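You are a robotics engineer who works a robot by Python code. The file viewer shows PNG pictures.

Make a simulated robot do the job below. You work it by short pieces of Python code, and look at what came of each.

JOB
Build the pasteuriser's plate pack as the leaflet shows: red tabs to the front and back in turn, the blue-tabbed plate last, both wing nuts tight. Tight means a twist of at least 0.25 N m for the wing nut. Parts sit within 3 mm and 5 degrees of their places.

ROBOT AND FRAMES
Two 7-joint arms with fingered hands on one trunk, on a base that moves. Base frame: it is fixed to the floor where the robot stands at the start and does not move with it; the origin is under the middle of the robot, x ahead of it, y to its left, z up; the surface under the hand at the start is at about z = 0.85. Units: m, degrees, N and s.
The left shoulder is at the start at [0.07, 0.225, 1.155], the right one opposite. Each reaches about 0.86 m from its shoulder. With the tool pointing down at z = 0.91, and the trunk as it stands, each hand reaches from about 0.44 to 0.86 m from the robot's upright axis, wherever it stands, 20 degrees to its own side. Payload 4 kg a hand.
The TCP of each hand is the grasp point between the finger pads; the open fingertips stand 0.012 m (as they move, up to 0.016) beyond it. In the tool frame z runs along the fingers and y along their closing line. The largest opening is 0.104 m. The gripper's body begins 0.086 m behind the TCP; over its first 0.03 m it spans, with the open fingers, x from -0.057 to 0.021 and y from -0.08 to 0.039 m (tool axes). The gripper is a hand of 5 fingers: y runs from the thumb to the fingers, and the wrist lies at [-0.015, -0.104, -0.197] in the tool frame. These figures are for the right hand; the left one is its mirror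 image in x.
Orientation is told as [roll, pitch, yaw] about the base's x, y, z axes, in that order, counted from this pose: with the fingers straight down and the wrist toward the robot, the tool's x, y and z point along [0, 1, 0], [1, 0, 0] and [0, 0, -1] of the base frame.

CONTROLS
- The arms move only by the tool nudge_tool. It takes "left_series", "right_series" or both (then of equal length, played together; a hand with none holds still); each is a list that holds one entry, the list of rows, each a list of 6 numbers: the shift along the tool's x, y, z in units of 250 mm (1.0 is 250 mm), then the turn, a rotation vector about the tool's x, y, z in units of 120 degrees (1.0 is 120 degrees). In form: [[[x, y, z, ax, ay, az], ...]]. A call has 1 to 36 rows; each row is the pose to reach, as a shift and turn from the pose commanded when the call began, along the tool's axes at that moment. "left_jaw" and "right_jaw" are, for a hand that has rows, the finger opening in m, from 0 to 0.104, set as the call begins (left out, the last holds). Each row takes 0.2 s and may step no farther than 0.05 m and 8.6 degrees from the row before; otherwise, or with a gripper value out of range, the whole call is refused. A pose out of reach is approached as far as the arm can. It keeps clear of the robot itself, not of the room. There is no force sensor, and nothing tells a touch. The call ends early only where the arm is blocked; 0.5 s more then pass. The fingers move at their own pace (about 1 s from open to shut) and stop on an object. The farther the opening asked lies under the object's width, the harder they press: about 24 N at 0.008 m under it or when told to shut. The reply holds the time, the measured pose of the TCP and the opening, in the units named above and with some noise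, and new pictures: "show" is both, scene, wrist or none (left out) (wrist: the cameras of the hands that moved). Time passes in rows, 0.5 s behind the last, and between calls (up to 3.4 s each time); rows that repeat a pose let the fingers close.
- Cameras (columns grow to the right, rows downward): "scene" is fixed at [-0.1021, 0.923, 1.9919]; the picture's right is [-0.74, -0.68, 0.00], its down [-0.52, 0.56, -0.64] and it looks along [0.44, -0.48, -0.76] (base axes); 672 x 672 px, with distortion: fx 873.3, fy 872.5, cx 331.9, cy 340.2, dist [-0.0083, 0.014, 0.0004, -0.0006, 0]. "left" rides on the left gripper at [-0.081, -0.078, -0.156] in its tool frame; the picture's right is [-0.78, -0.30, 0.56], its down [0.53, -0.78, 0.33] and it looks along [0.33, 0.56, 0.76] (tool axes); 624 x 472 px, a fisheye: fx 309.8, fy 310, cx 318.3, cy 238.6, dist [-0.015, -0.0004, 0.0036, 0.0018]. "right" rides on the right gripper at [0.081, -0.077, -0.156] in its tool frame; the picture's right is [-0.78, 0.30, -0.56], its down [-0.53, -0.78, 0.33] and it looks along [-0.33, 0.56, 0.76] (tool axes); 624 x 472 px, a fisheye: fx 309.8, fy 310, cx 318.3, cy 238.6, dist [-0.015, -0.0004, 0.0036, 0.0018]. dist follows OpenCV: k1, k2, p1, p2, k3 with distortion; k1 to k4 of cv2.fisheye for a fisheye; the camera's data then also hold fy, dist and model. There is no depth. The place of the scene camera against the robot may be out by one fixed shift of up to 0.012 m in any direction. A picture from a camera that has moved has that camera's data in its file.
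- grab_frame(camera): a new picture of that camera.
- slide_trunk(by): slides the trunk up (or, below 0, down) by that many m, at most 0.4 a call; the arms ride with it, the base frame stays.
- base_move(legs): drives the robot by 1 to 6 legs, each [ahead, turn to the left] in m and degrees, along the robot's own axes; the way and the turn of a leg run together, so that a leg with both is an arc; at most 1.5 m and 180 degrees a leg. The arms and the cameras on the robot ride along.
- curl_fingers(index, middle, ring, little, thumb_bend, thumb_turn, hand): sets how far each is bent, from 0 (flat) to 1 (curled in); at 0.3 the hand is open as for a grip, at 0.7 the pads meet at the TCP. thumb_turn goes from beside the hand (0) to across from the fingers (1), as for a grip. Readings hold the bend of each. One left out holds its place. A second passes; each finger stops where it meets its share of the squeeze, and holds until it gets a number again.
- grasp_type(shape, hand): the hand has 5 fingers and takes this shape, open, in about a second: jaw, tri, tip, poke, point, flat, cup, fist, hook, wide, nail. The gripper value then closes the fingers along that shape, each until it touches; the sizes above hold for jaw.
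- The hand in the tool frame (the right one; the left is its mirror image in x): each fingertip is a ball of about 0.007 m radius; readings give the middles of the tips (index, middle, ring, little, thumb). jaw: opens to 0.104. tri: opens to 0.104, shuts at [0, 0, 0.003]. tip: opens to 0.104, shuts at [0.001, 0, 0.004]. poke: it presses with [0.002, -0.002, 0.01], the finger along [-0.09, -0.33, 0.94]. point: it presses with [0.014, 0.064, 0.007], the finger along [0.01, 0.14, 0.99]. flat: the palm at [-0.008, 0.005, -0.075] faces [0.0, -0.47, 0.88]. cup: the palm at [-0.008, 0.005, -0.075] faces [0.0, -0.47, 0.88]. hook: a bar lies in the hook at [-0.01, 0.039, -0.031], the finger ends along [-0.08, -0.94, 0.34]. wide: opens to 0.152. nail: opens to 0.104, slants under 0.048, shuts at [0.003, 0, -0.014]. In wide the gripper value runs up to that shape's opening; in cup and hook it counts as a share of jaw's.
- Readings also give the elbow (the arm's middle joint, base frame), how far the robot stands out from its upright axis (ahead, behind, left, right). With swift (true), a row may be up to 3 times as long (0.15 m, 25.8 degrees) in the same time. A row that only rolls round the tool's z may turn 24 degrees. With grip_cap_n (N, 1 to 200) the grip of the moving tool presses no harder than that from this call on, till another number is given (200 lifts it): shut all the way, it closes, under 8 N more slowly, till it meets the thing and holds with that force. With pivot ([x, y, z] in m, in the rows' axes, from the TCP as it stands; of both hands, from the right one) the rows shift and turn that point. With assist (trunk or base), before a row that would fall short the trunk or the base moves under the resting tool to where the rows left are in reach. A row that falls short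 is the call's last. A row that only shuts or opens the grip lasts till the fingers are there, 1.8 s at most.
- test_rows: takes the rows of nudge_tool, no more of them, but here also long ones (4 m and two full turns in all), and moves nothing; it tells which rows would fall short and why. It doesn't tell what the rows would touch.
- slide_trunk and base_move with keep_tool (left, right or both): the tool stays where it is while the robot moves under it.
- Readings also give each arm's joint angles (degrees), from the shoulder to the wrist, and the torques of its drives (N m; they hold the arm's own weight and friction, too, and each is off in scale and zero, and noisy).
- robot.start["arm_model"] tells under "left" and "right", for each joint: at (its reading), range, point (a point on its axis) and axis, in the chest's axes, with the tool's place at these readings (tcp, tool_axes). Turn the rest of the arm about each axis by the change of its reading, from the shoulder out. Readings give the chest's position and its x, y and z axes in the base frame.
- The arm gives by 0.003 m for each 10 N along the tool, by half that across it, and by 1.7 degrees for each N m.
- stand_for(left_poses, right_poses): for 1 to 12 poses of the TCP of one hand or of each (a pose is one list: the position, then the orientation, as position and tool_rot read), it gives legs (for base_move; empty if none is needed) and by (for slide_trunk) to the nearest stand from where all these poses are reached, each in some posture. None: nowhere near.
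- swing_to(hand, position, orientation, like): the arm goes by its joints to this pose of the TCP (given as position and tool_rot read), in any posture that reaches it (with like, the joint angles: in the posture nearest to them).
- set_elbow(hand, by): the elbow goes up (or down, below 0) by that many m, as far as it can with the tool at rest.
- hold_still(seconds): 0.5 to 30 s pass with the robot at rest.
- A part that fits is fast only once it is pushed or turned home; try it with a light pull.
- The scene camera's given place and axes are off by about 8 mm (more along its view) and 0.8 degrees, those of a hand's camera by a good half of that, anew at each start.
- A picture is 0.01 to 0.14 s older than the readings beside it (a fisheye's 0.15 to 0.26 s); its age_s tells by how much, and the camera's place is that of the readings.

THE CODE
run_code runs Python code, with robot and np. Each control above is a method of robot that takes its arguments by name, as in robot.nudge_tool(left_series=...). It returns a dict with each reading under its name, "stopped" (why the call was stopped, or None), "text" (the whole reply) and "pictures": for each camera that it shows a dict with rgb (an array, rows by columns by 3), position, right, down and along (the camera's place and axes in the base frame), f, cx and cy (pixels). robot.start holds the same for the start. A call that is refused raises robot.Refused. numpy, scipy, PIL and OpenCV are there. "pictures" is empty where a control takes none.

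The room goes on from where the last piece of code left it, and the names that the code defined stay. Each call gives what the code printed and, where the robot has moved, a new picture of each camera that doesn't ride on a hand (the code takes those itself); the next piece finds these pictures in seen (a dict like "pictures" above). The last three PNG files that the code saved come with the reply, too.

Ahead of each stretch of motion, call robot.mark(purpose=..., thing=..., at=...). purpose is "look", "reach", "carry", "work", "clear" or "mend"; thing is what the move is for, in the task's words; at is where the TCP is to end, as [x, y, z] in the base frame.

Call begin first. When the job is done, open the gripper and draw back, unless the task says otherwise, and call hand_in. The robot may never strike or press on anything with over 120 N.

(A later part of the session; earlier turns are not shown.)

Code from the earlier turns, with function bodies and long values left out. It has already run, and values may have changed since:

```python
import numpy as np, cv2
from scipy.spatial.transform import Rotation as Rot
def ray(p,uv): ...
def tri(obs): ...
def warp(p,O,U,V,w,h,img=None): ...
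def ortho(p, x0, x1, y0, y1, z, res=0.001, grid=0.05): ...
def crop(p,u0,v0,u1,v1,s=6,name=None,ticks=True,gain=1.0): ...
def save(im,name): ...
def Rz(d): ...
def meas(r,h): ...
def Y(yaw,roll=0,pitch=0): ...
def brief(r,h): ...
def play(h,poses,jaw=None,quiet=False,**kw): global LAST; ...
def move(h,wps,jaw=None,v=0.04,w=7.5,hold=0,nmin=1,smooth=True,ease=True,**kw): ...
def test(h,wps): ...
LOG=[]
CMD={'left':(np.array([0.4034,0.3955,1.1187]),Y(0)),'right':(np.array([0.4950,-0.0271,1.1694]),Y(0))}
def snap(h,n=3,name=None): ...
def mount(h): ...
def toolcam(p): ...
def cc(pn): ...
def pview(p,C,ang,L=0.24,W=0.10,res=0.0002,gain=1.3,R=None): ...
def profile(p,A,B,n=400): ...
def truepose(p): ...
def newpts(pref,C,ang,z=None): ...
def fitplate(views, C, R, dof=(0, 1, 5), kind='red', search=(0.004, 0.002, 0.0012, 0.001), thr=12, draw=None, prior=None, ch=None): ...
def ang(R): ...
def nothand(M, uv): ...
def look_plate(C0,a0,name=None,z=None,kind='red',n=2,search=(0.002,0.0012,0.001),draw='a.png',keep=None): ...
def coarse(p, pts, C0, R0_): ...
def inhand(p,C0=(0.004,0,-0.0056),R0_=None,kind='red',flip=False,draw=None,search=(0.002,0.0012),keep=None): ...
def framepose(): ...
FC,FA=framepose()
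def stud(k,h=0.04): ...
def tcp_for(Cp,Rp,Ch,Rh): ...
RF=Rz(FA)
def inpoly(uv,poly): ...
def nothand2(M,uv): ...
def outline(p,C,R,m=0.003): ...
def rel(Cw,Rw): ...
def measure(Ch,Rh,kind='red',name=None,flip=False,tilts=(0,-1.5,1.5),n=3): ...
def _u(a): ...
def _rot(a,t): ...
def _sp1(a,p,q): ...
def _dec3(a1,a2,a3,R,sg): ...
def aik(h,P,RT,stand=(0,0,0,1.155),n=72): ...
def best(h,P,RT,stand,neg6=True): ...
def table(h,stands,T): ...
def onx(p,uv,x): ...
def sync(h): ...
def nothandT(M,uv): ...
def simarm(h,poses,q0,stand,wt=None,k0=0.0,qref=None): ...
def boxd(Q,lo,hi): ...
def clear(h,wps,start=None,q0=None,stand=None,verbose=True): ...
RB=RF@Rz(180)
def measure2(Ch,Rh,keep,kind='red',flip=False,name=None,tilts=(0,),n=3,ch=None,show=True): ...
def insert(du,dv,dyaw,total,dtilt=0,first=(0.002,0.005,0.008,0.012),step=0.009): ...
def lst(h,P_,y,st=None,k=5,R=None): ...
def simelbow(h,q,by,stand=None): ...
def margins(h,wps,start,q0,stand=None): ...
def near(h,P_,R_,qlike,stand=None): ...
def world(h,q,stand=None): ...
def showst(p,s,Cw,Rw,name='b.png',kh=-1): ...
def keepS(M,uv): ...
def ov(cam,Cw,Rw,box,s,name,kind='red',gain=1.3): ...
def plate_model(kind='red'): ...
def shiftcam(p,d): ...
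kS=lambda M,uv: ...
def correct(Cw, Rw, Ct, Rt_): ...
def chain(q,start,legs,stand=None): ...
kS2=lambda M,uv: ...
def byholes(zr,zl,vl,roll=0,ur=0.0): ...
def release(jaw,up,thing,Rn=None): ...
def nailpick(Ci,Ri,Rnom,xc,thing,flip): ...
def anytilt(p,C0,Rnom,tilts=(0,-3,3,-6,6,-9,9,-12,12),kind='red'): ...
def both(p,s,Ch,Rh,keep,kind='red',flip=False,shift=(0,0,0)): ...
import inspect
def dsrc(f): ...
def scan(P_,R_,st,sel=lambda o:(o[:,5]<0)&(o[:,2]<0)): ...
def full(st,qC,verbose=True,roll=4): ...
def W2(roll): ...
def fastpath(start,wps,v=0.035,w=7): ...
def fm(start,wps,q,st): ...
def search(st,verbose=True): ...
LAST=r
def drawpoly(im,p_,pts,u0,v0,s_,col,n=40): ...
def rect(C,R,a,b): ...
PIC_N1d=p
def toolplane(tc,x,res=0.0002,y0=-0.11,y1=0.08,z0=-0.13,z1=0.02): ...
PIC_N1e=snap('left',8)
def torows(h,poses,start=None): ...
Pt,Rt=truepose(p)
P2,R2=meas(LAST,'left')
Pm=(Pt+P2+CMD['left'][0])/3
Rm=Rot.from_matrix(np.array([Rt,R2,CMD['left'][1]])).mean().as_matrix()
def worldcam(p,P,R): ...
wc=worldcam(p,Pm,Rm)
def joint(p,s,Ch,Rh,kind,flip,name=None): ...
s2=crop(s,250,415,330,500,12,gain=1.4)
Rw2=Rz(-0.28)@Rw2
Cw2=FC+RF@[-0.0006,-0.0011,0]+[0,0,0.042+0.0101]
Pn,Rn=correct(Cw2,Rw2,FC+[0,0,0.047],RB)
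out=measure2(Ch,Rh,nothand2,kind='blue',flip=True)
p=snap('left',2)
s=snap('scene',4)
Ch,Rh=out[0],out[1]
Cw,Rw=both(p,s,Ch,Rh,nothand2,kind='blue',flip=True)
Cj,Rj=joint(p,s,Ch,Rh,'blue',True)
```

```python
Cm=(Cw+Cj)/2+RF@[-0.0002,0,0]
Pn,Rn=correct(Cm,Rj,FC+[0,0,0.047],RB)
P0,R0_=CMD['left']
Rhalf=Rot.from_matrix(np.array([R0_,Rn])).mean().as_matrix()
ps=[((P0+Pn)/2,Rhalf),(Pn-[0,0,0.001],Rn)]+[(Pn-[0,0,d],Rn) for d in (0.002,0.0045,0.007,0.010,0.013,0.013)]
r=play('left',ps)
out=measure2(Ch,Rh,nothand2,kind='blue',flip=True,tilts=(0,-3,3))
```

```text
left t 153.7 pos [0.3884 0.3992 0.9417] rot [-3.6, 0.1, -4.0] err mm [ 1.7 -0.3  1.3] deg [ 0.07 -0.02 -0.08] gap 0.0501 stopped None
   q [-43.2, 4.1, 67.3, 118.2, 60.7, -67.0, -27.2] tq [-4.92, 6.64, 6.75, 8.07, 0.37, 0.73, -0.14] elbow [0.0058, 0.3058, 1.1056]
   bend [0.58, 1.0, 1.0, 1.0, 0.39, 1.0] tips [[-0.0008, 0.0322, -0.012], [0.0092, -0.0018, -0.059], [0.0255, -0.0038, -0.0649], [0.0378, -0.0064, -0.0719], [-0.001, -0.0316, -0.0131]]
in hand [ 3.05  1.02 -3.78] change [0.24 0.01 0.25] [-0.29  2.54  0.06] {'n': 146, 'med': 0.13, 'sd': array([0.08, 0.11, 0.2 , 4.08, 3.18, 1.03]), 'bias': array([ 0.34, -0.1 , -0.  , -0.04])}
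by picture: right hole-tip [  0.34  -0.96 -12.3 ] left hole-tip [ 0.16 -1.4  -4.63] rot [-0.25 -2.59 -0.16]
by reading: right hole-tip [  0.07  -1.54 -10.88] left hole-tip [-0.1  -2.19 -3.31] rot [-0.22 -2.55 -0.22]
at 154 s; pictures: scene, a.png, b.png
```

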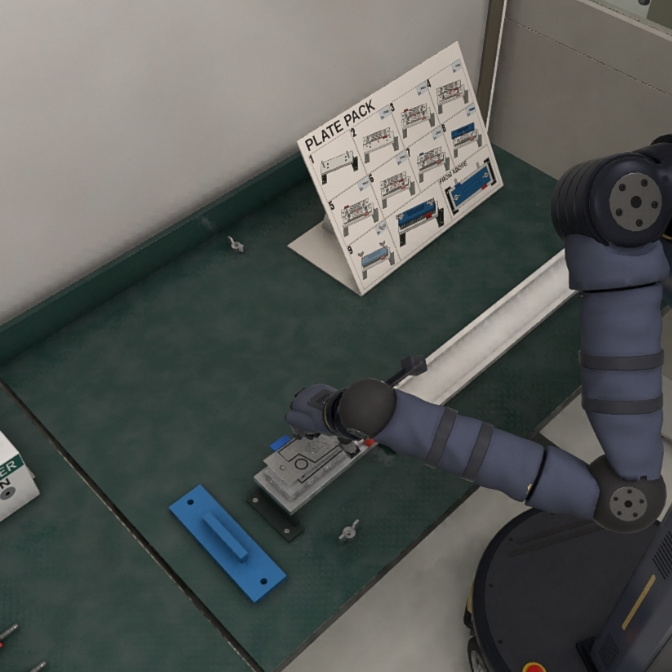

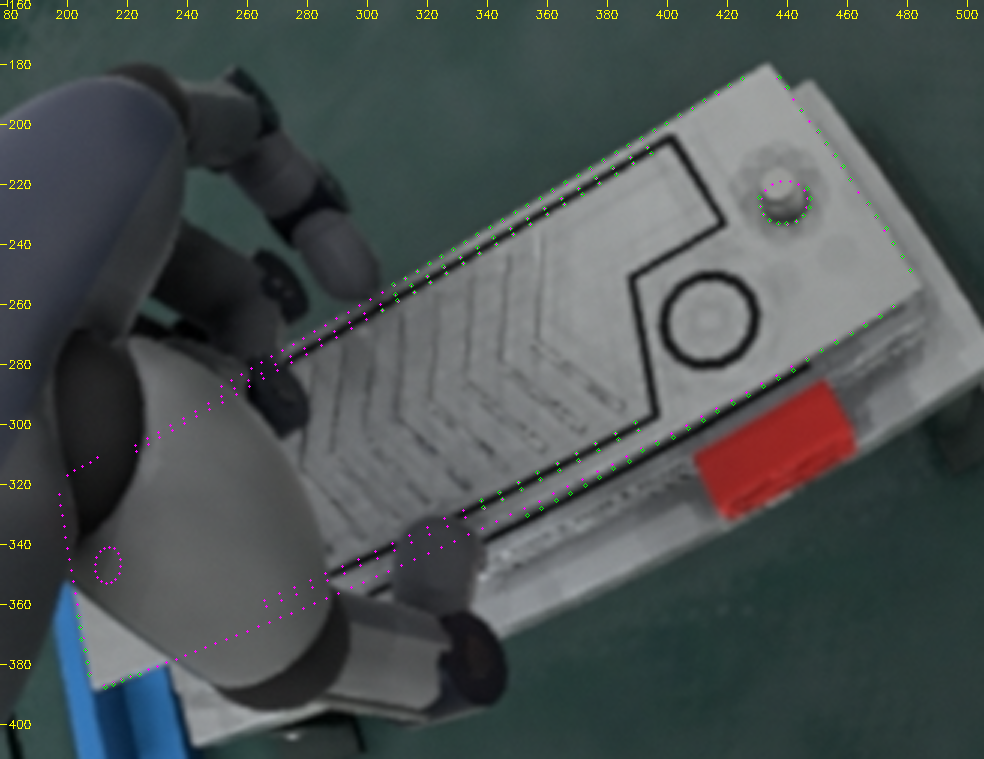

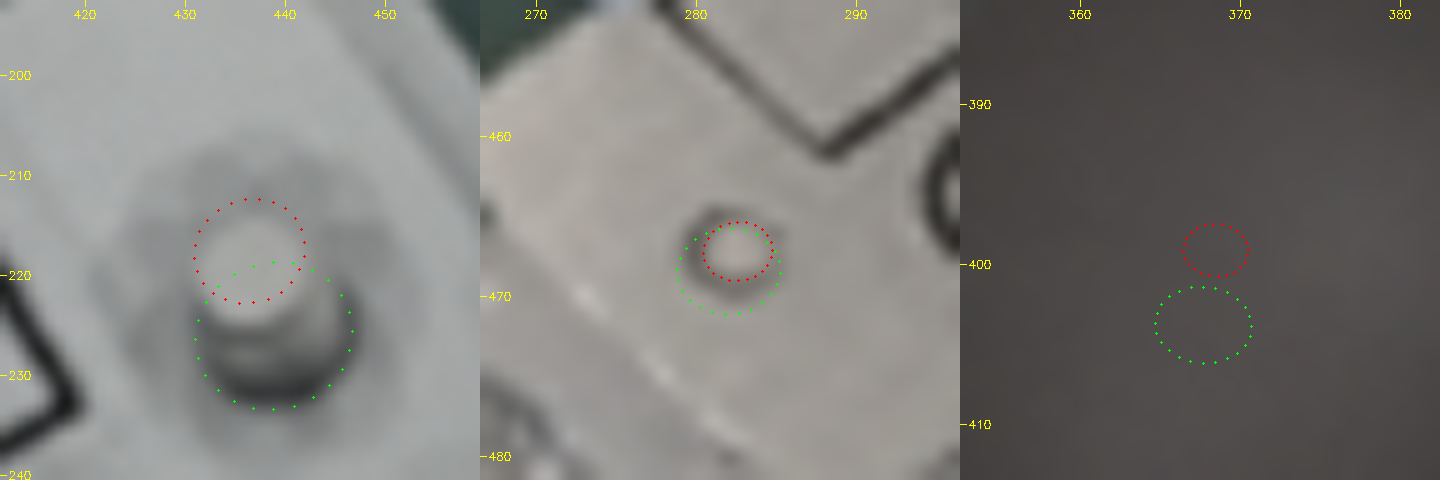

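```python
Ch,Rh=out[0],out[1]
P0,R0_=CMD['left']; P1=P0+RF@[0,0.001,0]
R1=Rot.from_rotvec(RF@[0,np.radians(1.8),0]).as_matrix()@R0_
print(rel(P1+R1@Ch,R1@Rh@Rz(180)))
r=play('left',[(P1-[0,0,0.002],R1)]+[(P1-[0,0,d],R1) for d in (0.007,0.012,0.0155)])
o2=measure2(Ch,Rh,nothand2,kind='blue',flip=True,show=False,tilts=(0,-3,3))
if abs(o2[0][2]-Ch[2])<0.003 and abs(Rot.from_matrix(o2[1]@Rh.T).magnitude())<np.radians(4):
    r=release(0.060,0.05,'blue-tabbed plate (tab to the back)')
    p=snap('left'); Pt,Rt=truepose(p)
    C6,R6=anytilt(p,Rt.T@(FC+[0,0,0.016]-Pt),Rt.T@RB,tilts=(0,-2,2),kind='blue')
    print(rel(Pt+Rt@C6,Rt@R6@Rz(180)))
s=snap('scene')
crop(s,220,380,400,550,5,'b.png',gain=1.3)
```

```text
right hole-tip [ 0.3   1.02 -9.52] left hole-tip [ 0.29  0.61 -7.51] rot [-0.21 -0.68 -0.14]
left t 154.8 pos [0.3867 0.4001 0.9253] rot [-5.4, 0.0, -3.9] err mm [1.  0.5 0.4] deg [ 0.07 -0.12  0.02] gap 0.0501 stopped None
   q [-42.6, 4.1, 66.6, 115.0, 62.4, -65.9, -29.4] tq [-5.18, 6.8, 6.89, 8.18, 0.32, 0.63, -0.15] elbow [0.0053, 0.3055, 1.1048]
   bend [0.58, 1.0, 1.0, 1.0, 0.39, 1.0] tips [[-0.0008, 0.0322, -0.012], [0.0092, -0.0018, -0.059], [0.0255, -0.0038, -0.0649], [0.0378, -0.0064, -0.0719], [-0.001, -0.0316, -0.0131]]
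in hand [ 3.11  0.99 -4.04] change [ 0.06 -0.04 -0.26] [ 0.31 -1.54  0.09] {'n': 148, 'med': 0.11, 'sd': array([0.06, 0.08, 0.16, 3.04, 2.37, 0.79]), 'bias': array([ 0.33, -0.23,  0.  , -0.02])}
by picture: right hole-tip [  0.9    1.09 -21.51] left hole-tip [  0.88   0.38 -23.77] rot [ 0.01  0.76 -0.24]
by reading: right hole-tip [  0.98   0.28 -22.18] left hole-tip [  0.96  -0.4  -24.52] rot [-0.02  0.79 -0.23]
opened 156.1 0.06 [0.0003, 0.0367, -0.0055] [0.0, -0.0379, -0.0058]
in hand [ 2.91  1.19 -0.72] [-0.19  0.49 -0.35] {'n': 150, 'med': 0.2, 'sd': array([0.13, 0.21, 0.44, 8.1 , 6.68, 2.53]), 'bias': array([ 0.55, -0.31,  0.  , -0.02])}
right hole-tip [  0.33   0.24 -26.36] left hole-tip [  0.32   1.33 -24.91] rot [-0.16 -0.49  0.36]
at 156 s; pictures: scene, a.png, b.png
```

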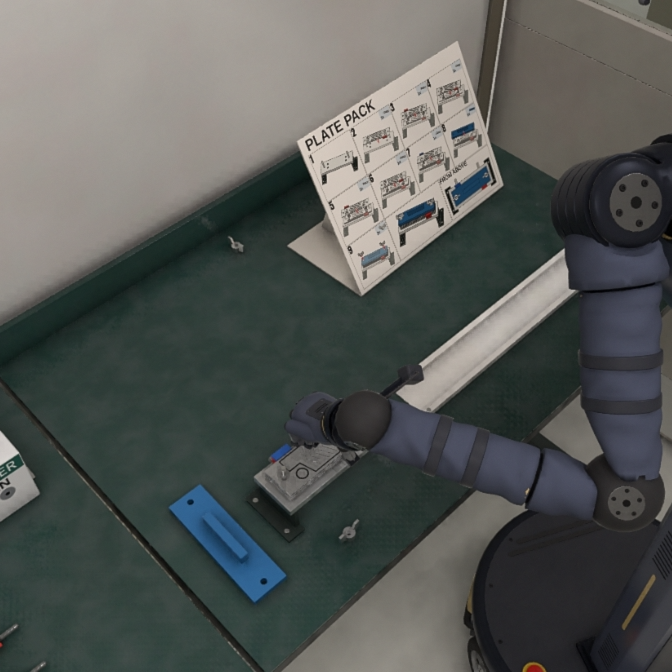

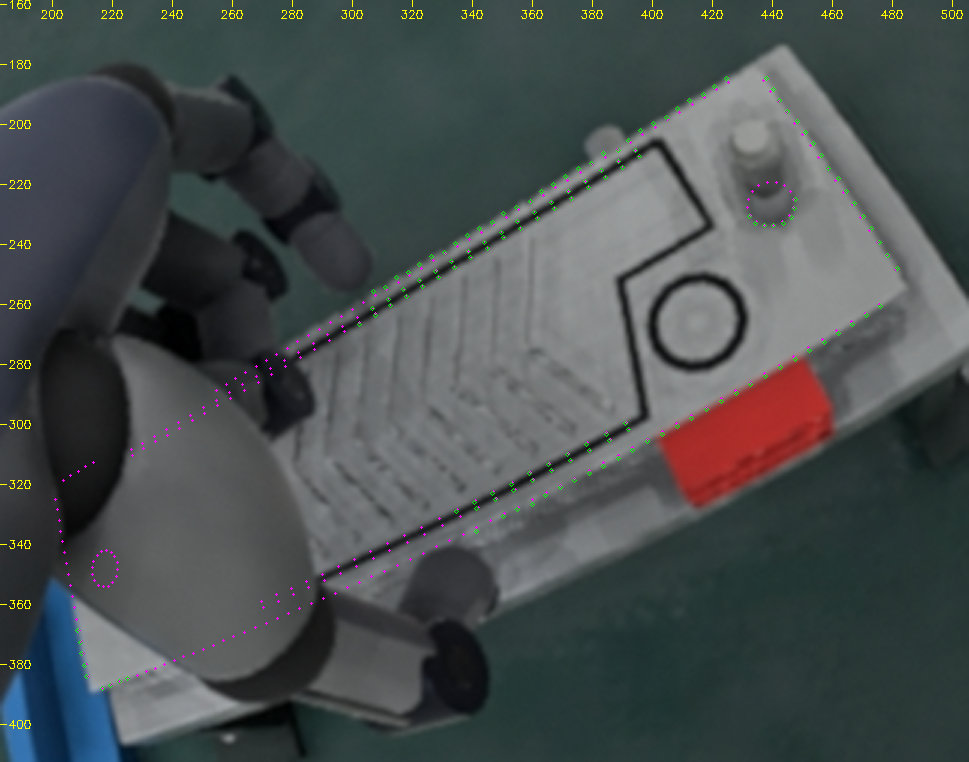

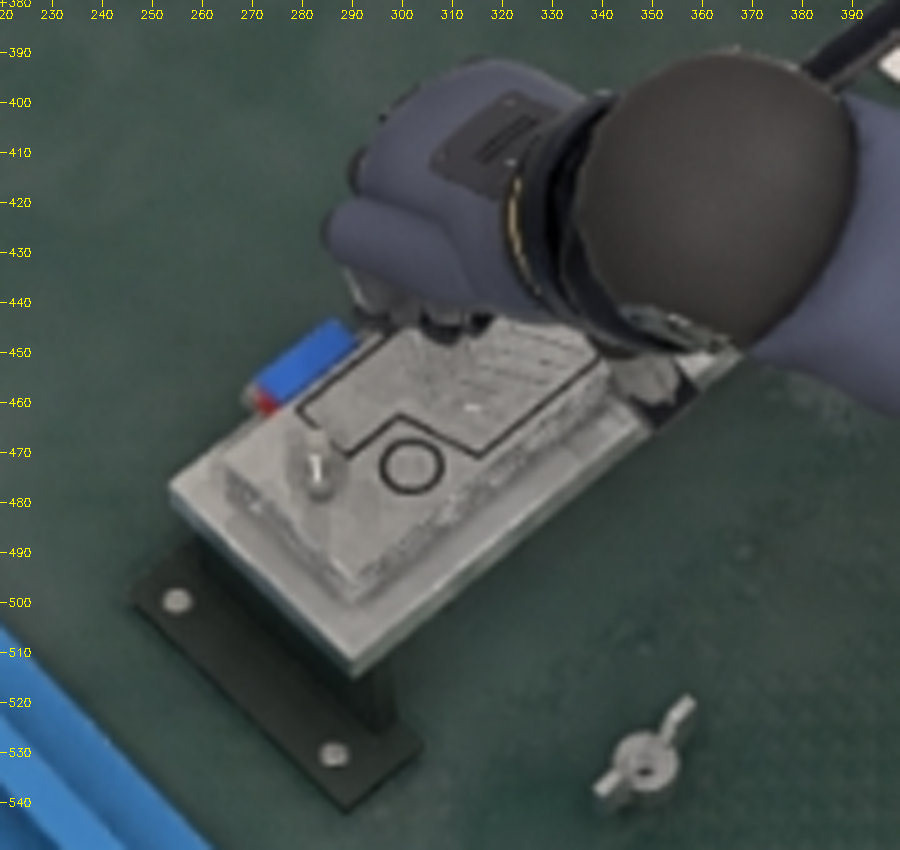

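```python
s=snap('scene',8); SCN_B=s; PIC_6=snap('left',6)
crop(s,160,475,300,615,7,'a.png',gain=1.4)
im=ortho(cc(s),0.29,0.54,0.52,0.66,0.860,res=0.00025,grid=0.01); save(im,'b.png')
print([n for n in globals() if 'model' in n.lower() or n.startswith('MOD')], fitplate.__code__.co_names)
```

```text
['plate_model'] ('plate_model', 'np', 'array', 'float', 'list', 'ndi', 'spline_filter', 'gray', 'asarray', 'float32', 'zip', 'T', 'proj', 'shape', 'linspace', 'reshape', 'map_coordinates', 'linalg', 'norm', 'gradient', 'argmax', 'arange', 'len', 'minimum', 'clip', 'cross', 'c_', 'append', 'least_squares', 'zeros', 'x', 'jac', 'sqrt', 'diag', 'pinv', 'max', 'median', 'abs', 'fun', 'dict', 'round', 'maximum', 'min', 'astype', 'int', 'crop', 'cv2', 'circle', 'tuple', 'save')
at 156 s; pictures: a.png, b.png
```

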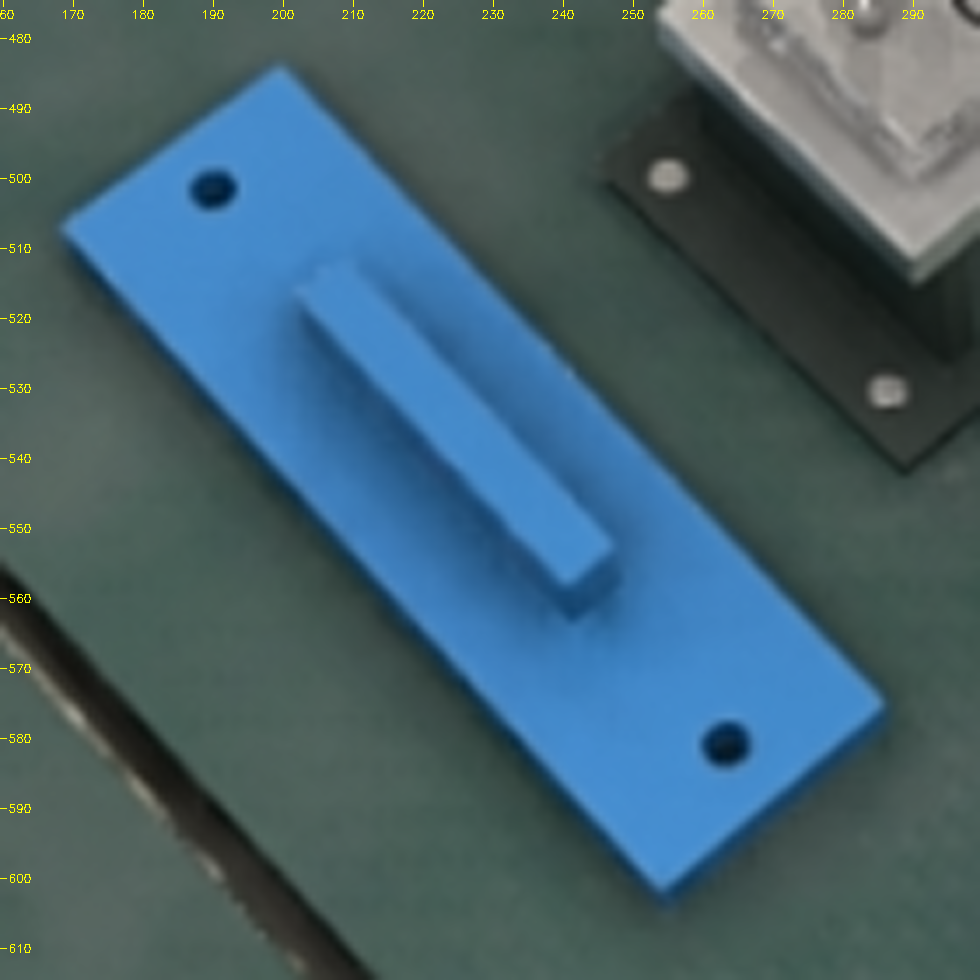

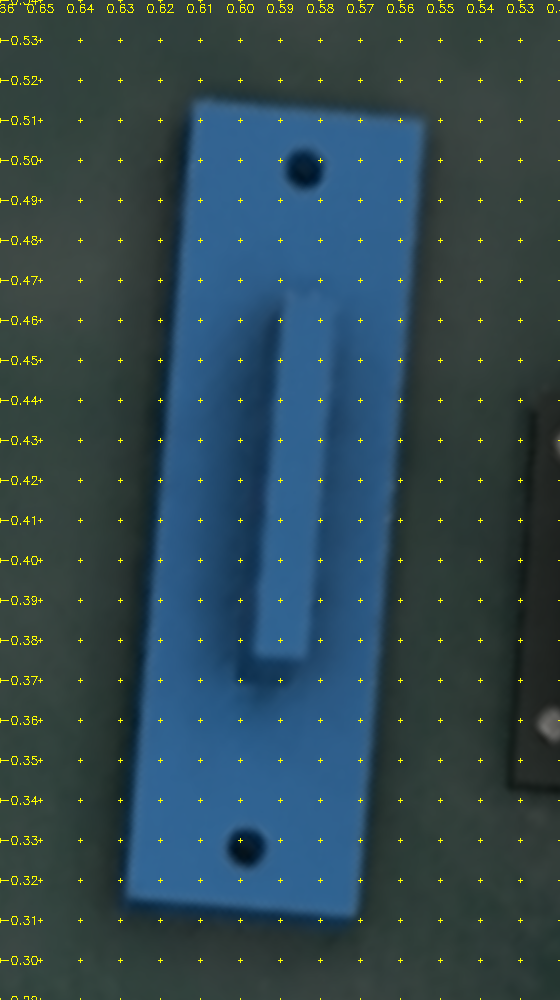

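```python
a=crop(PIC_N1e,515,115,590,195,12,gain=1.6); b=crop(PIC_N1d,335,155,395,210,14,gain=1.5)
c=crop(SCN_B,330,510,370,550,20,gain=1.5); d=crop(SCN_B,218,226,254,262,22,gain=1.7)
save(a,'a.png'); save(b,'b.png')
H=min(c.shape[0],d.shape[0]); save(np.hstack([c[:H],d[:H]]),'c.png')
for i in (27,28,29,32,33,34,37,41,42,43,44):
    r=LOG[i]; print(i,r['left_shape'],r['left_finger_gap'],r['left_fingertips'])
```

```text
27 tri 0.0746 [[-0.0094, 0.0431, 0.004], [0.008, 0.0448, 0.0037], [0.0247, -0.0076, -0.0545], [0.0376, -0.0083, -0.0618], [-0.0001, -0.0453, 0.0028]]
28 tri 0.0746 [[-0.0094, 0.0431, 0.004], [0.008, 0.0448, 0.0037], [0.0247, -0.0076, -0.0545], [0.0376, -0.0083, -0.0618], [-0.0001, -0.0453, 0.0028]]
29 tri 0.049 [[-0.008, 0.0307, 0.0042], [0.0077, 0.0307, 0.0037], [0.0256, -0.0067, -0.0599], [0.0361, -0.0078, -0.0664], [0.0003, -0.0359, 0.0034]]
32 tri 0.0728 [[-0.0085, 0.0428, 0.0043], [0.0095, 0.0429, 0.0047], [0.0253, -0.0061, -0.0623], [0.0371, -0.008, -0.0681], [-0.0011, -0.0451, 0.0035]]
33 tri 0.0742 [[-0.0091, 0.0445, 0.0034], [0.0086, 0.0439, 0.0034], [0.0254, -0.0069, -0.0559], [0.0373, -0.0083, -0.0617], [-0.0003, -0.0456, 0.0027]]
34 tri 0.0742 [[-0.0091, 0.0445, 0.0034], [0.0086, 0.0439, 0.0034], [0.0254, -0.0069, -0.0559], [0.0373, -0.0083, -0.0617], [-0.0003, -0.0456, 0.0027]]
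37 tri 0.0473 [[-0.009, 0.0302, 0.0036], [0.0091, 0.031, 0.0047], [0.0248, -0.0072, -0.0597], [0.0364, -0.0078, -0.0665], [-0.0004, -0.0348, 0.0028]]
41 tri 0.0756 [[-0.0093, 0.0424, 0.0041], [0.0077, 0.0425, 0.0038], [0.0255, -0.0068, -0.061], [0.0352, -0.0084, -0.0658], [0.0007, -0.0463, 0.0031]]
42 nail 0.0898 [[0.0008, 0.0594, 0.0022], [0.0089, -0.004, -0.043], [0.0248, -0.0062, -0.0566], [0.036, -0.0081, -0.0626], [-0.0002, -0.0592, 0.0012]]
43 nail 0.0973 [[-0.0002, 0.057, 0.0022], [0.0088, -0.0043, -0.0465], [0.0256, -0.0066, -0.056], [0.036, -0.0081, -0.0626], [-0.0004, -0.0586, 0.0024]]
44 tri 0.101 [[-0.0075, 0.0579, 0.003], [0.0095, 0.053, 0.005], [0.0256, -0.0066, -0.056], [0.036, -0.0081, -0.0626], [-0.0004, -0.0586, 0.0024]]
at 156 s; pictures: a.png, b.png, c.png
```

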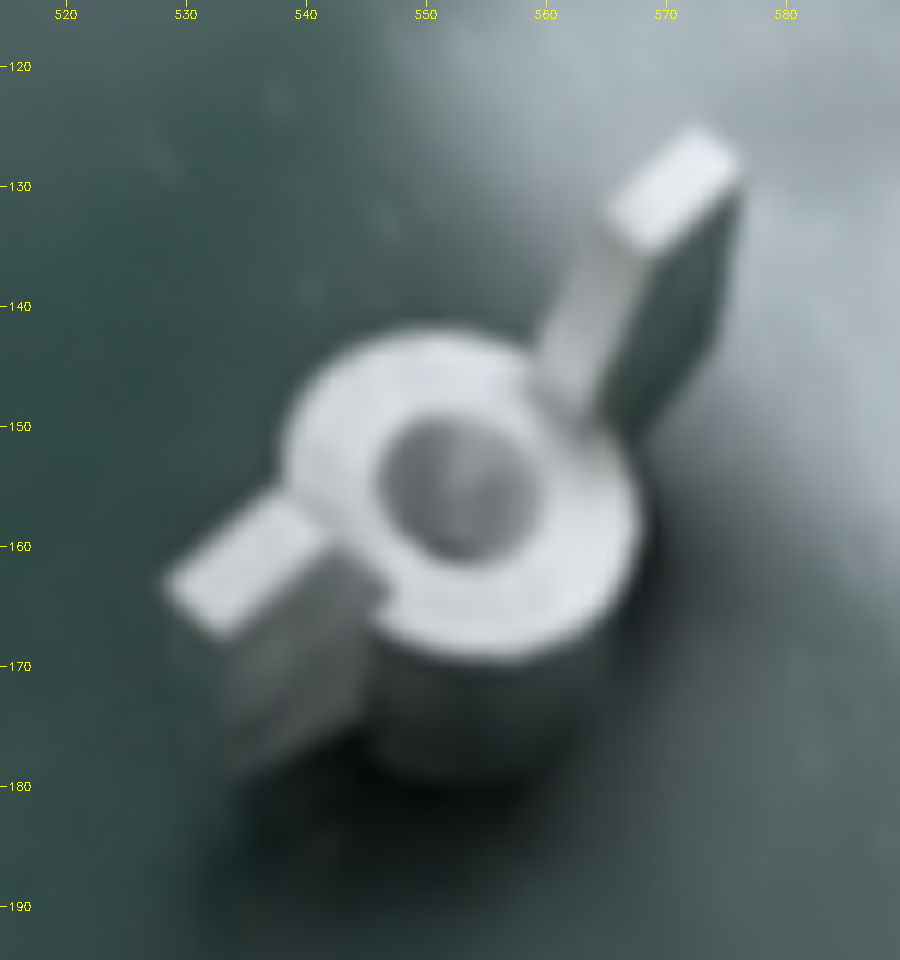

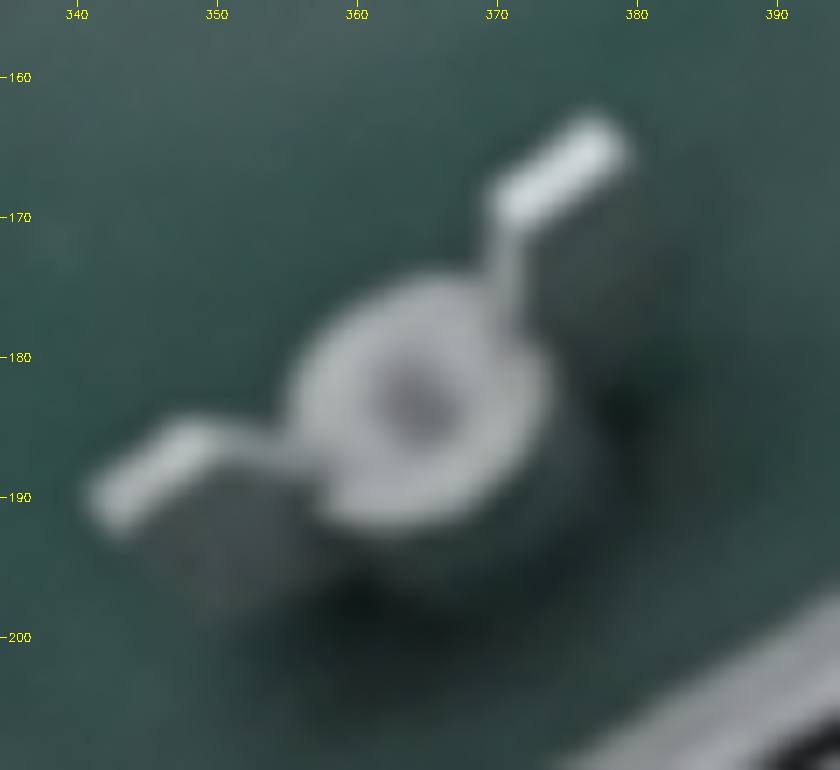

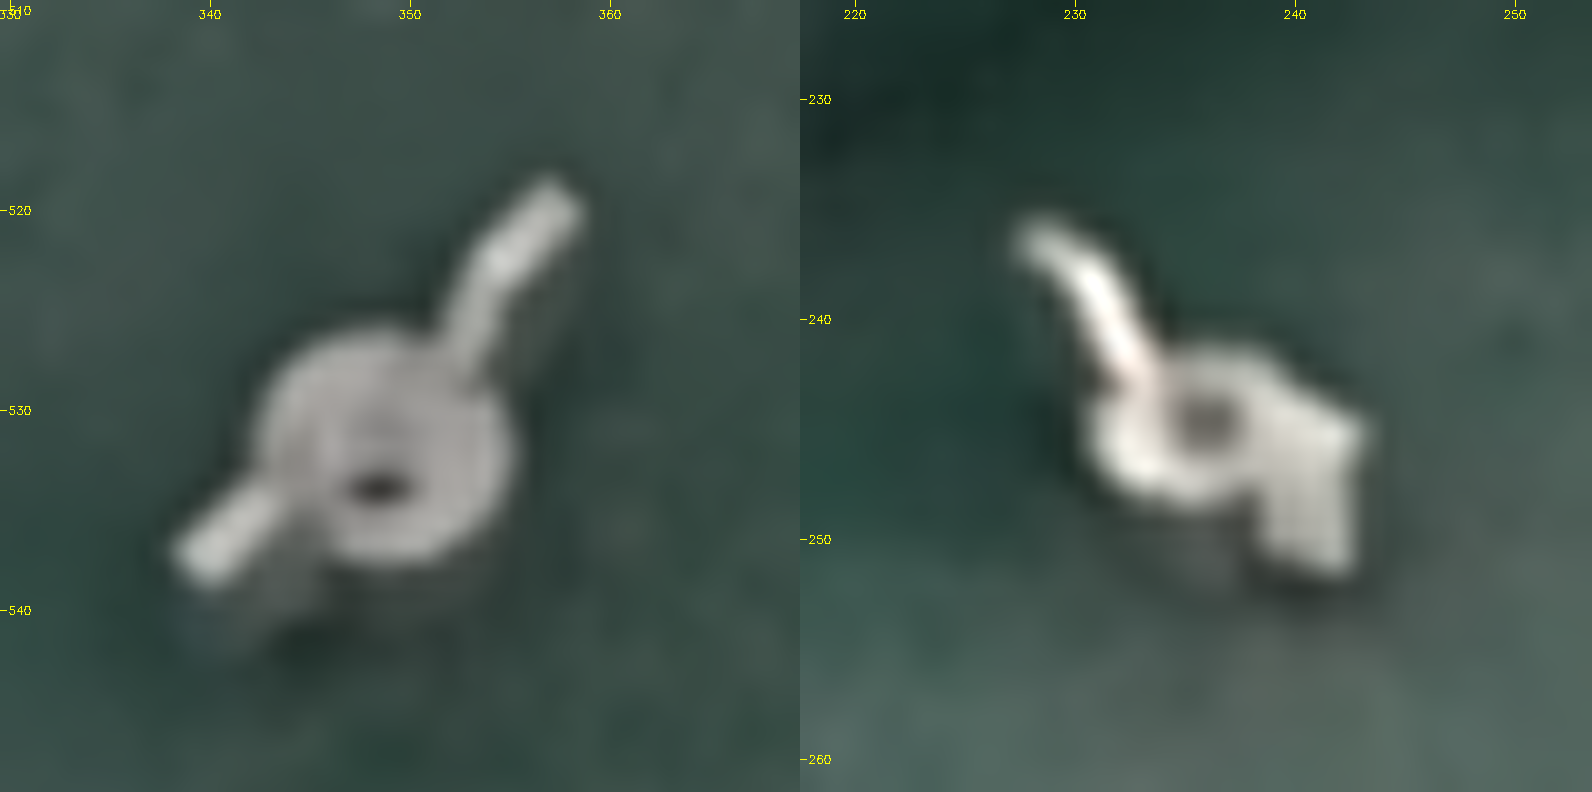

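```python
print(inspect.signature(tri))
A,B,S=cc(PIC_N1e),cc(PIC_N1d),cc(SCN_B)
feat={'hub':((552.8,155.2),(364.3,183),(348.7,531.8)),
'L out':((574.4,126.5),(378.1,164.3),(339.2,538)),'L in':((566.6,133.8),(370.2,169.7),(343,534.3)),
'R out':((530.5,165.3),(341.6,191.2),(357.8,519.2)),'R in':((540,157.5),(349.3,185.6),(354.2,523))}
def tri3(views):
    M=np.zeros((3,3));b=np.zeros(3);rs=[]
    for p_,uv in views:
        d=np.array(ray(p_,uv)).reshape(-1); d=d/np.linalg.norm(d); o=np.array(p_['position'])
        Pm=np.eye(3)-np.outer(d,d); M+=Pm; b+=Pm@o; rs.append((Pm,o))
    X=np.linalg.solve(M,b); return X,[round(float(np.linalg.norm(Pm@(X-o)))*1000,2) for Pm,o in rs]
NF={}
for k,(a,b,c) in feat.items():
    X,e=tri3([(A,a),(B,b),(S,c)]); X2,e2=tri3([(A,a),(B,b)]); NF[k]=X2
    print(k,X.round(4),e,'| hand only',X2.round(4),e2)
hub=NF['hub']; d=NF['L out']-NF['R out']; ang=np.degrees(np.arctan2(d[1],d[0])); print(ang,np.linalg.norm(d),np.linalg.norm(NF['L in']-NF['R in']))
# side view on the wing's face plane
ex=np.array([np.cos(np.radians(ang)),np.sin(np.radians(ang)),0]); n=np.array([ex[1],-ex[0],0])
ims=[]
for V in (A,B):
    res_=0.00006; O=np.array([hub[0],hub[1],0.880])+n*0.002-ex*0.028
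    im=np.clip(warp(V,O,ex*res_,[0,0,-res_],int(0.056/res_),int(0.033/res_))*1.8,0,255).astype(np.uint8).copy()
    for a in range(-26,27,2):
        for z in range(0,31,2): cv2.drawMarker(im,(int((a+28)/1000/res_),int((30-z)/1000/res_)),(255,255,0) if (a%10==0 or z%10==0) else (255,0,0),0,3,1)
    ims.append(im)
save(np.vstack(ims),'a.png')
im=pview(A,np.array([hub[0],hub[1],hub[2]]),ang,L=0.056,W=0.034,res=0.00006,gain=1.4); print(type(im)); 
if im is not None: save(im,'b.png')
```

```text
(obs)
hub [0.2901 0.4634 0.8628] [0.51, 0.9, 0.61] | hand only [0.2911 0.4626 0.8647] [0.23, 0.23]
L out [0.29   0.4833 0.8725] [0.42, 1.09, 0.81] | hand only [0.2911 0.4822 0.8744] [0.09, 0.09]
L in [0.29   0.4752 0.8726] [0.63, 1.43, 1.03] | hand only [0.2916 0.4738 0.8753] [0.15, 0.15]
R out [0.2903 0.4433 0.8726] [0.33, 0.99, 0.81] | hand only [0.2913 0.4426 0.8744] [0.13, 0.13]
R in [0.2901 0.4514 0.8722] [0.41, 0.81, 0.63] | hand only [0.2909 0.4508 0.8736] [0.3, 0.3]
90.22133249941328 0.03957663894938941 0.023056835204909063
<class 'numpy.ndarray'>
at 156 s; pictures: a.png, b.png
```

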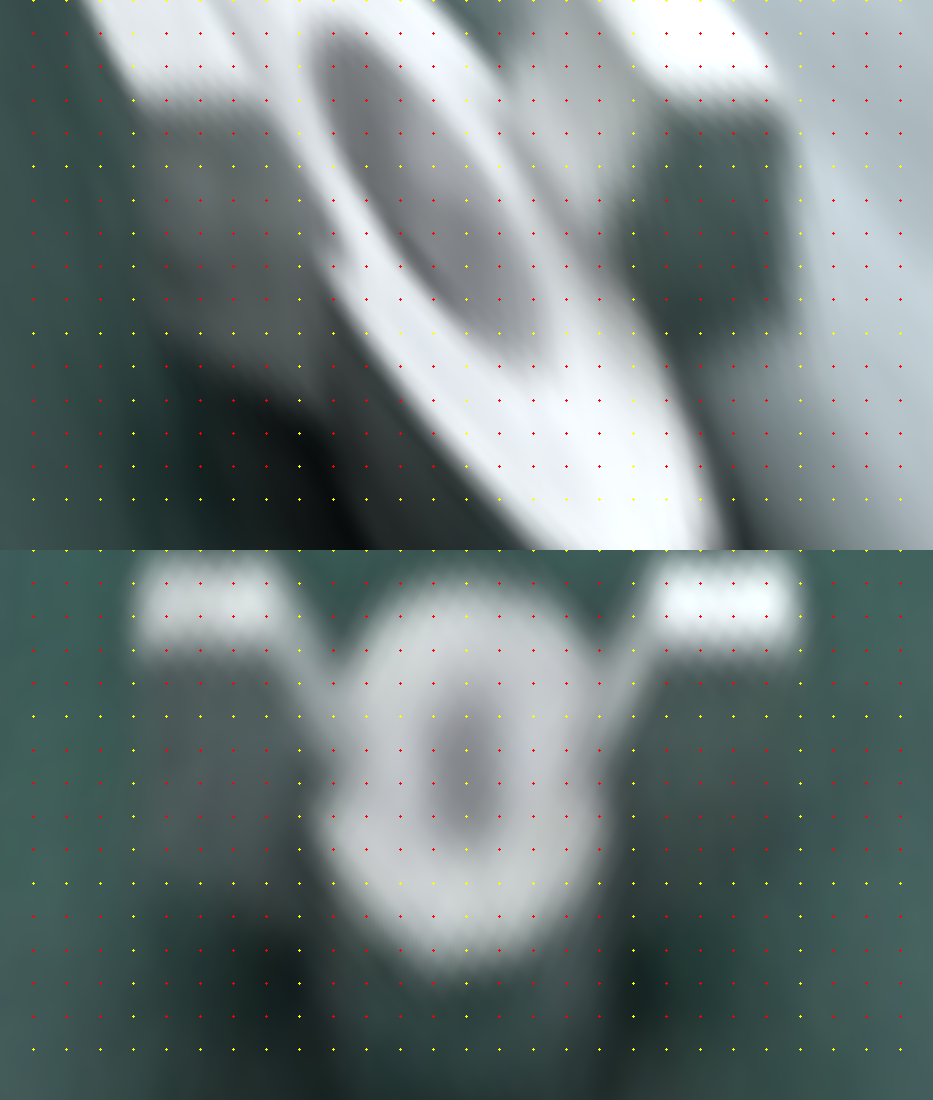

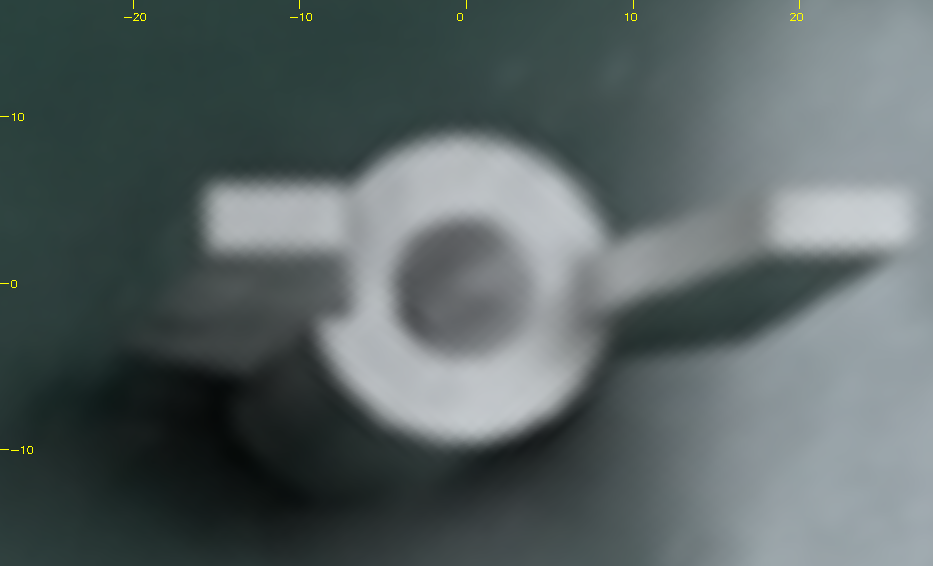

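```python
M_=plate_model('press'); print([np.shape(m) for m in M_] if isinstance(M_,(tuple,list)) else np.shape(M_))
Mp=np.array(M_[0]); print(Mp.min(0),Mp.max(0),len(Mp))
CP=np.array([0.413,0.591,0.860]); RP=Rz(-5)
allk=lambda M,uv: np.ones(len(M),bool)
CP,RP,info=fitplate([(cc(SCN_B),allk)],CP,RP,dof=(0,1,5),kind='press',search=(0.004,0.002,0.0015),thr=6,draw='a.png')
print(CP,np.degrees(np.arctan2(RP[1,0],RP[0,0])),info)
print(dsrc(plate_model))
```

```text
[(192, 3), (192, 3), (192,)]
[-0.098 -0.028  0.   ] [0.098 0.028 0.   ] 192
[0.41258649 0.59132731 0.86      ] -4.887986327454648 {'n': 185, 'med': 0.09, 'sd': array([0.04, 0.02, 0.27]), 'bias': array([ 1.12, -0.14,  0.  ,  0.  ])}

_pm + NULL kind call1 unpack_sequence ->Mp, Mn ->Mk 
kind ('red', 'blue') contains_op to L7 
list0 ->P_ list0 ->N_ 
((0.0242, -0.068, 0.07), (-0.0242, -0.04 get_iter to L6 unpack_sequence ->v, u0 ->u1 
np arange + NULL|self u0, u1 0.004 call3 get_iter to L5 ->u 
(1, -1) get_iter to L4 ->s, P_ append + NULL|self u, v s 0.00075 * + 0.001 list3 call1 pop_top N_ append + NULL|self 0 s unary_negative 0 list3 call1 pop_top to L3 end_for pop_top to L2 
end_for pop_top to L1 
end_for pop_top 
np vstack + NULL|self Mp, P_ list2 call1 ->Mp np vstack + NULL|self Mn, N_ list2 call1 ->Mn np r_ Mk np full + NULL|self len + NULL P_ call1 3 call2 tuple2 binary_subscr ->Mk 
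Mp, Mn Mk tuple3 return_value
at 156 s; pictures: a.png
```

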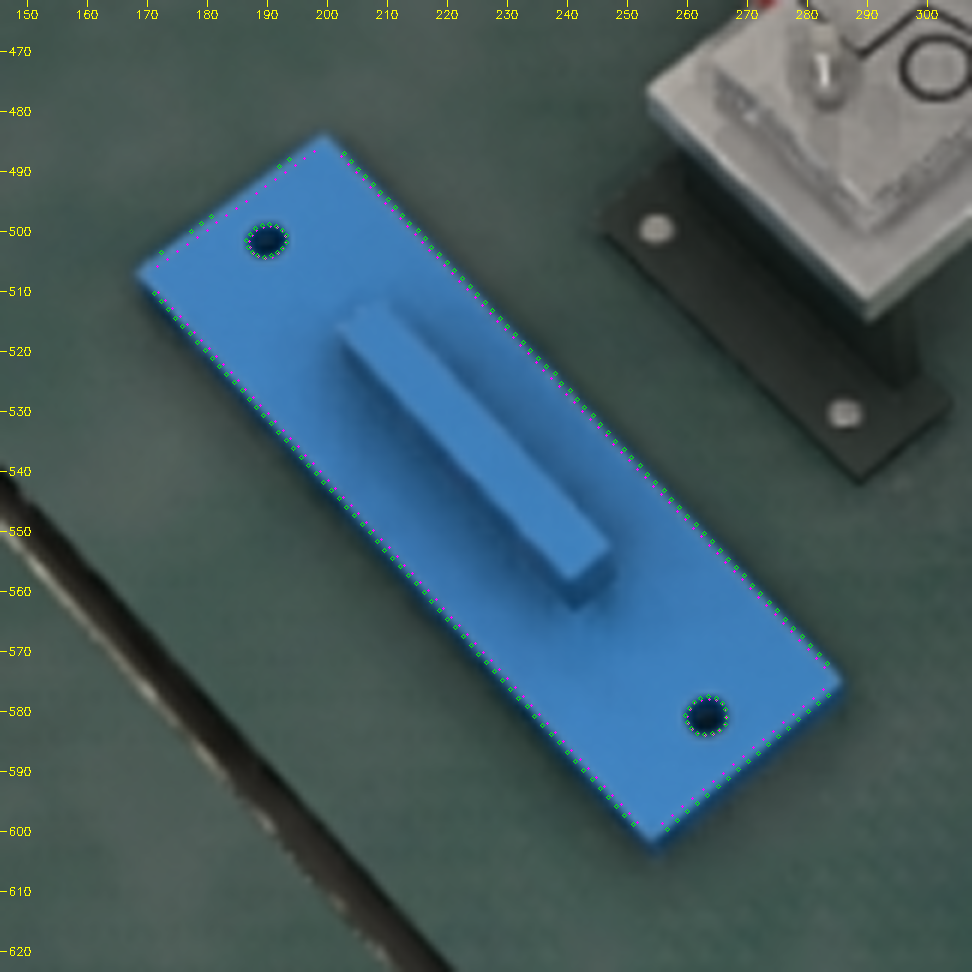

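```python
print(dsrc(fitplate)[:3500])
_old_pm=plate_model
def plate_model(kind='red'):
    Mp,Mn,Mk=_old_pm(kind)
    if kind=='press':
        Mp=np.array(Mp,float).copy()
        e=np.abs(np.abs(Mp[:,0])-0.098)<1e-6; Mp[e,0]=np.sign(Mp[e,0])*0.100
        e=np.abs(np.abs(Mp[:,1])-0.028)<1e-6; Mp[e,1]=np.sign(Mp[e,1])*0.029
    return Mp,Mn,Mk
CP,RP,info=fitplate([(cc(SCN_B),allk)],CP,RP,dof=(0,1,5),kind='press',search=(0.002,0.0015),thr=6); print(CP,info)
yP=85.1
P0,R0_=CMD['left']
Ps=np.array([CP[0],CP[1]+0.008,0.935])
wa=[(P0+[0,0,0.018],R0_),(P0+[0,0.012,0.046],Y(-2,-3)),([0.402,0.50,0.975],Y(35)),(Ps+[0,-0.012,0.018],Y(76)),(Ps,Y(yP))]
wb=[([CP[0],CP[1],0.872],Y(yP))]
wc=[([CP[0],CP[1],0.93],Y(yP)),([0.43,0.57,0.985],Y(70)),([0.40,0.45,0.988],Y(15)),(FC+[0,0,0.068],Y(-3.8)),(FC+[0,0,0.04],Y(-3.8))]
print(test('left',wa+wb+wc)[:150])
q=clear('left',wa); q=clear('left',wb,start=wa[-1],q0=q); q=clear('left',wc,start=wb[-1],q0=q)
```

```text
plate_model + NULL kind call1 unpack_sequence ->Mp, Mn ->Mk np array + NULL|self C float call2 ->C np array + NULL|self R float call2 ->R list + NULL dof call1 ->dof 
views get_iter p k swap list0 swap get_iter to L4 unpack_sequence ->p, k ndi spline_filter + NULL|self ch to L2 gray + NULL p call1 to L3 np asarray + NULL|self p 'rgb' binary_subscr np float32 call2 Ellipsis ch tuple2 binary_subscr 3 call2 list_append to L1 end_for pop_top ->sps ->p ->k 
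search get_iter extended_arg to L11 ->s 
list0 ->ob 
zip + NULL views, sps call2 get_iter extended_arg to L8 unpack_sequence unpack_sequence ->p ->keep ->sp 
C Mp R T @ + ->W Mn R T @ ->N proj + NULL p W call2 ->uv sp shape unpack_sequence ->H ->Wd 
uv None None slice2 0 tuple2 binary_subscr 3 > uv None None slice2 0 tuple2 binary_subscr Wd 4 - < & uv None None slice2 1 tuple2 binary_subscr 3 > & uv None None slice2 1 tuple2 binary_subscr H 4 - < & ->ok 
keep to L7 ok keep Mp uv call2 &= ->ok 
np linspace + NULL|self s unary_negative 0.0008 - s 0.0008 + 61 call3 ->ts W ok binary_subscr None None slice2 None tuple2 binary_subscr N ok binary_subscr None None slice2 None tuple2 binary_subscr ts None None None slice2 None tuple3 binary_subscr * + ->Q proj + NULL p Q reshape + NULL|self -1 3 call2 call2 ->q 
ndi map_coordinates + NULL|self sp q None None slice2 1 tuple2 binary_subscr q None None slice2 0 tuple2 binary_subscr list2 3 False 'nearest' ('order', 'prefilter', 'mode') call5 reshape + NULL|self -1 61 call2 ->v 
np linalg norm + NULL|self q reshape + NULL|self -1 61 2 call3 None None slice2 1 tuple2 binary_subscr q reshape + NULL|self -1 61 2 call3 None None slice2 0 tuple2 binary_subscr - 1 ('axis',) call2 ->pxs 
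np gradient + NULL|self v 1 ('axis',) call2 unary_negative pxs None None slice2 None tuple2 binary_subscr / ->d np argmax + NULL|self d None None slice2 2 -2 slice2 tuple2 binary_subscr 1 call2 2 + ->j np arange + NULL|self len + NULL j call1 call1 ->ii 
d ii j 1 - tuple2 binary_subscr d ii j tuple2 binary_subscr d ii j 1 + tuple2 binary_subscr ->c ->b ->a b thr > b a >= & b c >= & ->good 0.5 a c - * np minimum + NULL|self a 2 b * - c + -1e-09 call2 / ->off 
ts j binary_subscr np clip + NULL|self off -1 1 call3 ts 1 binary_subscr ts 0 binary_subscr - * + ->t proj + NULL p W ok binary_subscr N ok binary_subscr t None None slice2 None tuple2 binary_subscr * + call2 ->e 
np cross + NULL|self Mn ok binary_subscr list0 (0, 0, 1) list_extend call2 R T @ ->T proj + NULL p W ok binary_subscr T 0.0001 * + call2 uv ok binary_subscr - ->tt np c_ tt None None slice2 1 tuple2 binary_subscr tt None None slice2 0 tuple2 binary_subscr unary_negative tuple2 binary_subscr ->nn nn np linalg norm + NULL|self nn 1 ('axis',) call2 None None slice2 None tuple2 binary_subscr /= ->nn 
ob append + NULL|self p, Mp ok binary_subscr good binary_subscr Mn ok binary_subscr good binary_subscr Mk ok binary_subscr good binary_subscr e good binary_subscr nn good binary_subscr tuple6 call1 pop_top extended_arg to L6 
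end_for pop_top 
C R dof tuple3 <code object pose at 0x7f39ee50bab0, fil make_function closure ->pose 
dof ob pose tuple3 <code object res at 0x7f39ee269030, file make_function closure ->res 
least_squares + NULL res np zeros + NULL|self len + NULL dof call1 4 + call1 'cauchy' s 0.0015 bool(<) to L9 0.3 to L10 1.0 0.001 ('loss', 'f_scale', 'x_scale') call5 ->so pose so x call1 unpack_sequence ->C ->R extended_arg to L5 
end_for pop_top 
so jac ->J np sqrt + NULL|self np diag + NULL|self np linalg
[0.41296286 0.59129752 0.86      ] {'n': 196, 'med': 0.04, 'sd': array([0.02, 0.01, 0.21]), 'bias': array([ 0.04, -0.14,  0.  ,  0.  ])}
every row is in reach
left fingertips at the last pose, as now bent (base frame): [[0.425, 0.4, 0.956], [0.384, 0.412, 0.999], [0.382, 0.428, 1.007], 
clear {'frame': np.float64(0.109), 'bench': np.float64(0.128), 'leaflet': np.float64(0.314)} margin 21.1 joint 1 min q4 97 end q [-17.  18.  76.  97.  -4. -82.  45.] elbow [0.157 0.306 1.053]
clear {'frame': np.float64(0.054), 'bench': np.float64(0.12), 'leaflet': np.float64(0.411)} margin 35.4 joint 6 min q4 89 end q [-16.  14.  73.  89.  -7. -72.  48.] elbow [0.154 0.287 1.044]
clear {'frame': np.float64(0.074), 'bench': np.float64(0.122), 'leaflet': np.float64(0.317)} margin 18.8 joint 4 min q4 93 end q [-43.   3.  68. 121.  57. -68. -27.] elbow [0.004 0.3   1.102]
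at 156 s; pictures: scene
```

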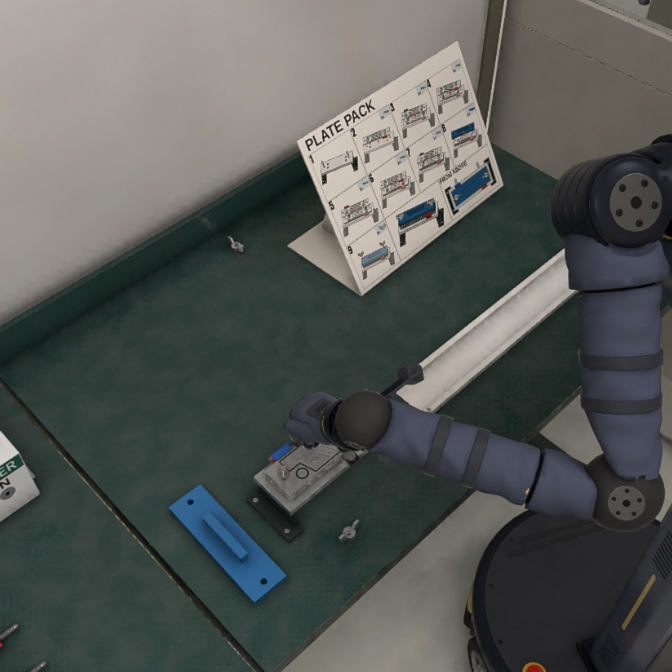

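```python
robot.mark(purpose='reach',thing='pressure plate',at=[float(CP[0]),float(CP[1]),0.872])
r=move('left',wa,v=0.035,w=7.0)
r=robot.grasp_type(shape='tri',hand='left'); LAST=r; LOG.append(r); brief(r,'left')
p=snap('left',4); PIC_P=p
Pt,Rt=truepose(p)
save(p['rgb'],'b.png')
Ci,Ri,info=fitplate([(toolcam(p),nothandT)],Rt.T@(CP-Pt),Rt.T@RP,dof=(0,1,5),kind='press',search=(0.005,0.003,0.0015),thr=6,draw='a.png',ch=2)
print(Ci,info); print('world',Pt+Rt@Ci,np.degrees(np.arctan2((Rt@Ri)[1,0],(Rt@Ri)[0,0])))
```

```text
left t 159.8 pos [0.4126 0.5989 0.9364] rot [0.2, -0.1, 85.2] err mm [-0.4 -0.4  1.4] deg [0.12 0.19 0.1 ] gap 0.0603 stopped None
   q [-17.3, 17.9, 75.3, 96.9, -4.3, -82.4, 44.9] tq [-2.7, 14.94, 4.19, 9.58, -0.3, 0.39, -0.05] elbow [0.1572, 0.3074, 1.0534]
   bend [0.5, 0.93, 0.95, 0.96, 0.38, 1.0] tips [[0.0003, 0.0367, -0.0055], [0.0089, -0.0033, -0.0469], [0.025, -0.0075, -0.0554], [0.0363, -0.0079, -0.0615], [0.0, -0.0379, -0.0058]]
left t 160.7 pos [0.4124 0.5987 0.9364] rot [0.4, 0.0, 85.2] err mm [-0.6 -0.6  1.4] deg [0.03 0.4  0.1 ] gap 0.099 stopped None
   q [-17.4, 17.8, 75.2, 97.0, -4.3, -82.4, 44.8] tq [-2.99, 14.94, 4.48, 9.26, -0.25, 0.49, -0.11] elbow [0.1572, 0.3074, 1.0534]
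   bend [0.31, 0.35, 0.95, 0.96, 0.31, 0.97] tips [[-0.0084, 0.0576, 0.0032], [0.0091, 0.0533, 0.0042], [0.025, -0.0075, -0.0554], [0.0363, -0.0079, -0.0615], [0.0, -0.059, 0.0017]]
[-0.00029805 -0.00861388  0.07602919] {'n': 128, 'med': 0.08, 'sd': array([0.02, 0.01, 0.25]), 'bias': array([ 0.21, -0.05,  0.  ,  0.  ])}
world [0.41101996 0.59040823 0.86000795] -4.846064941597986
at 161 s; pictures: scene, b.png, a.png
```

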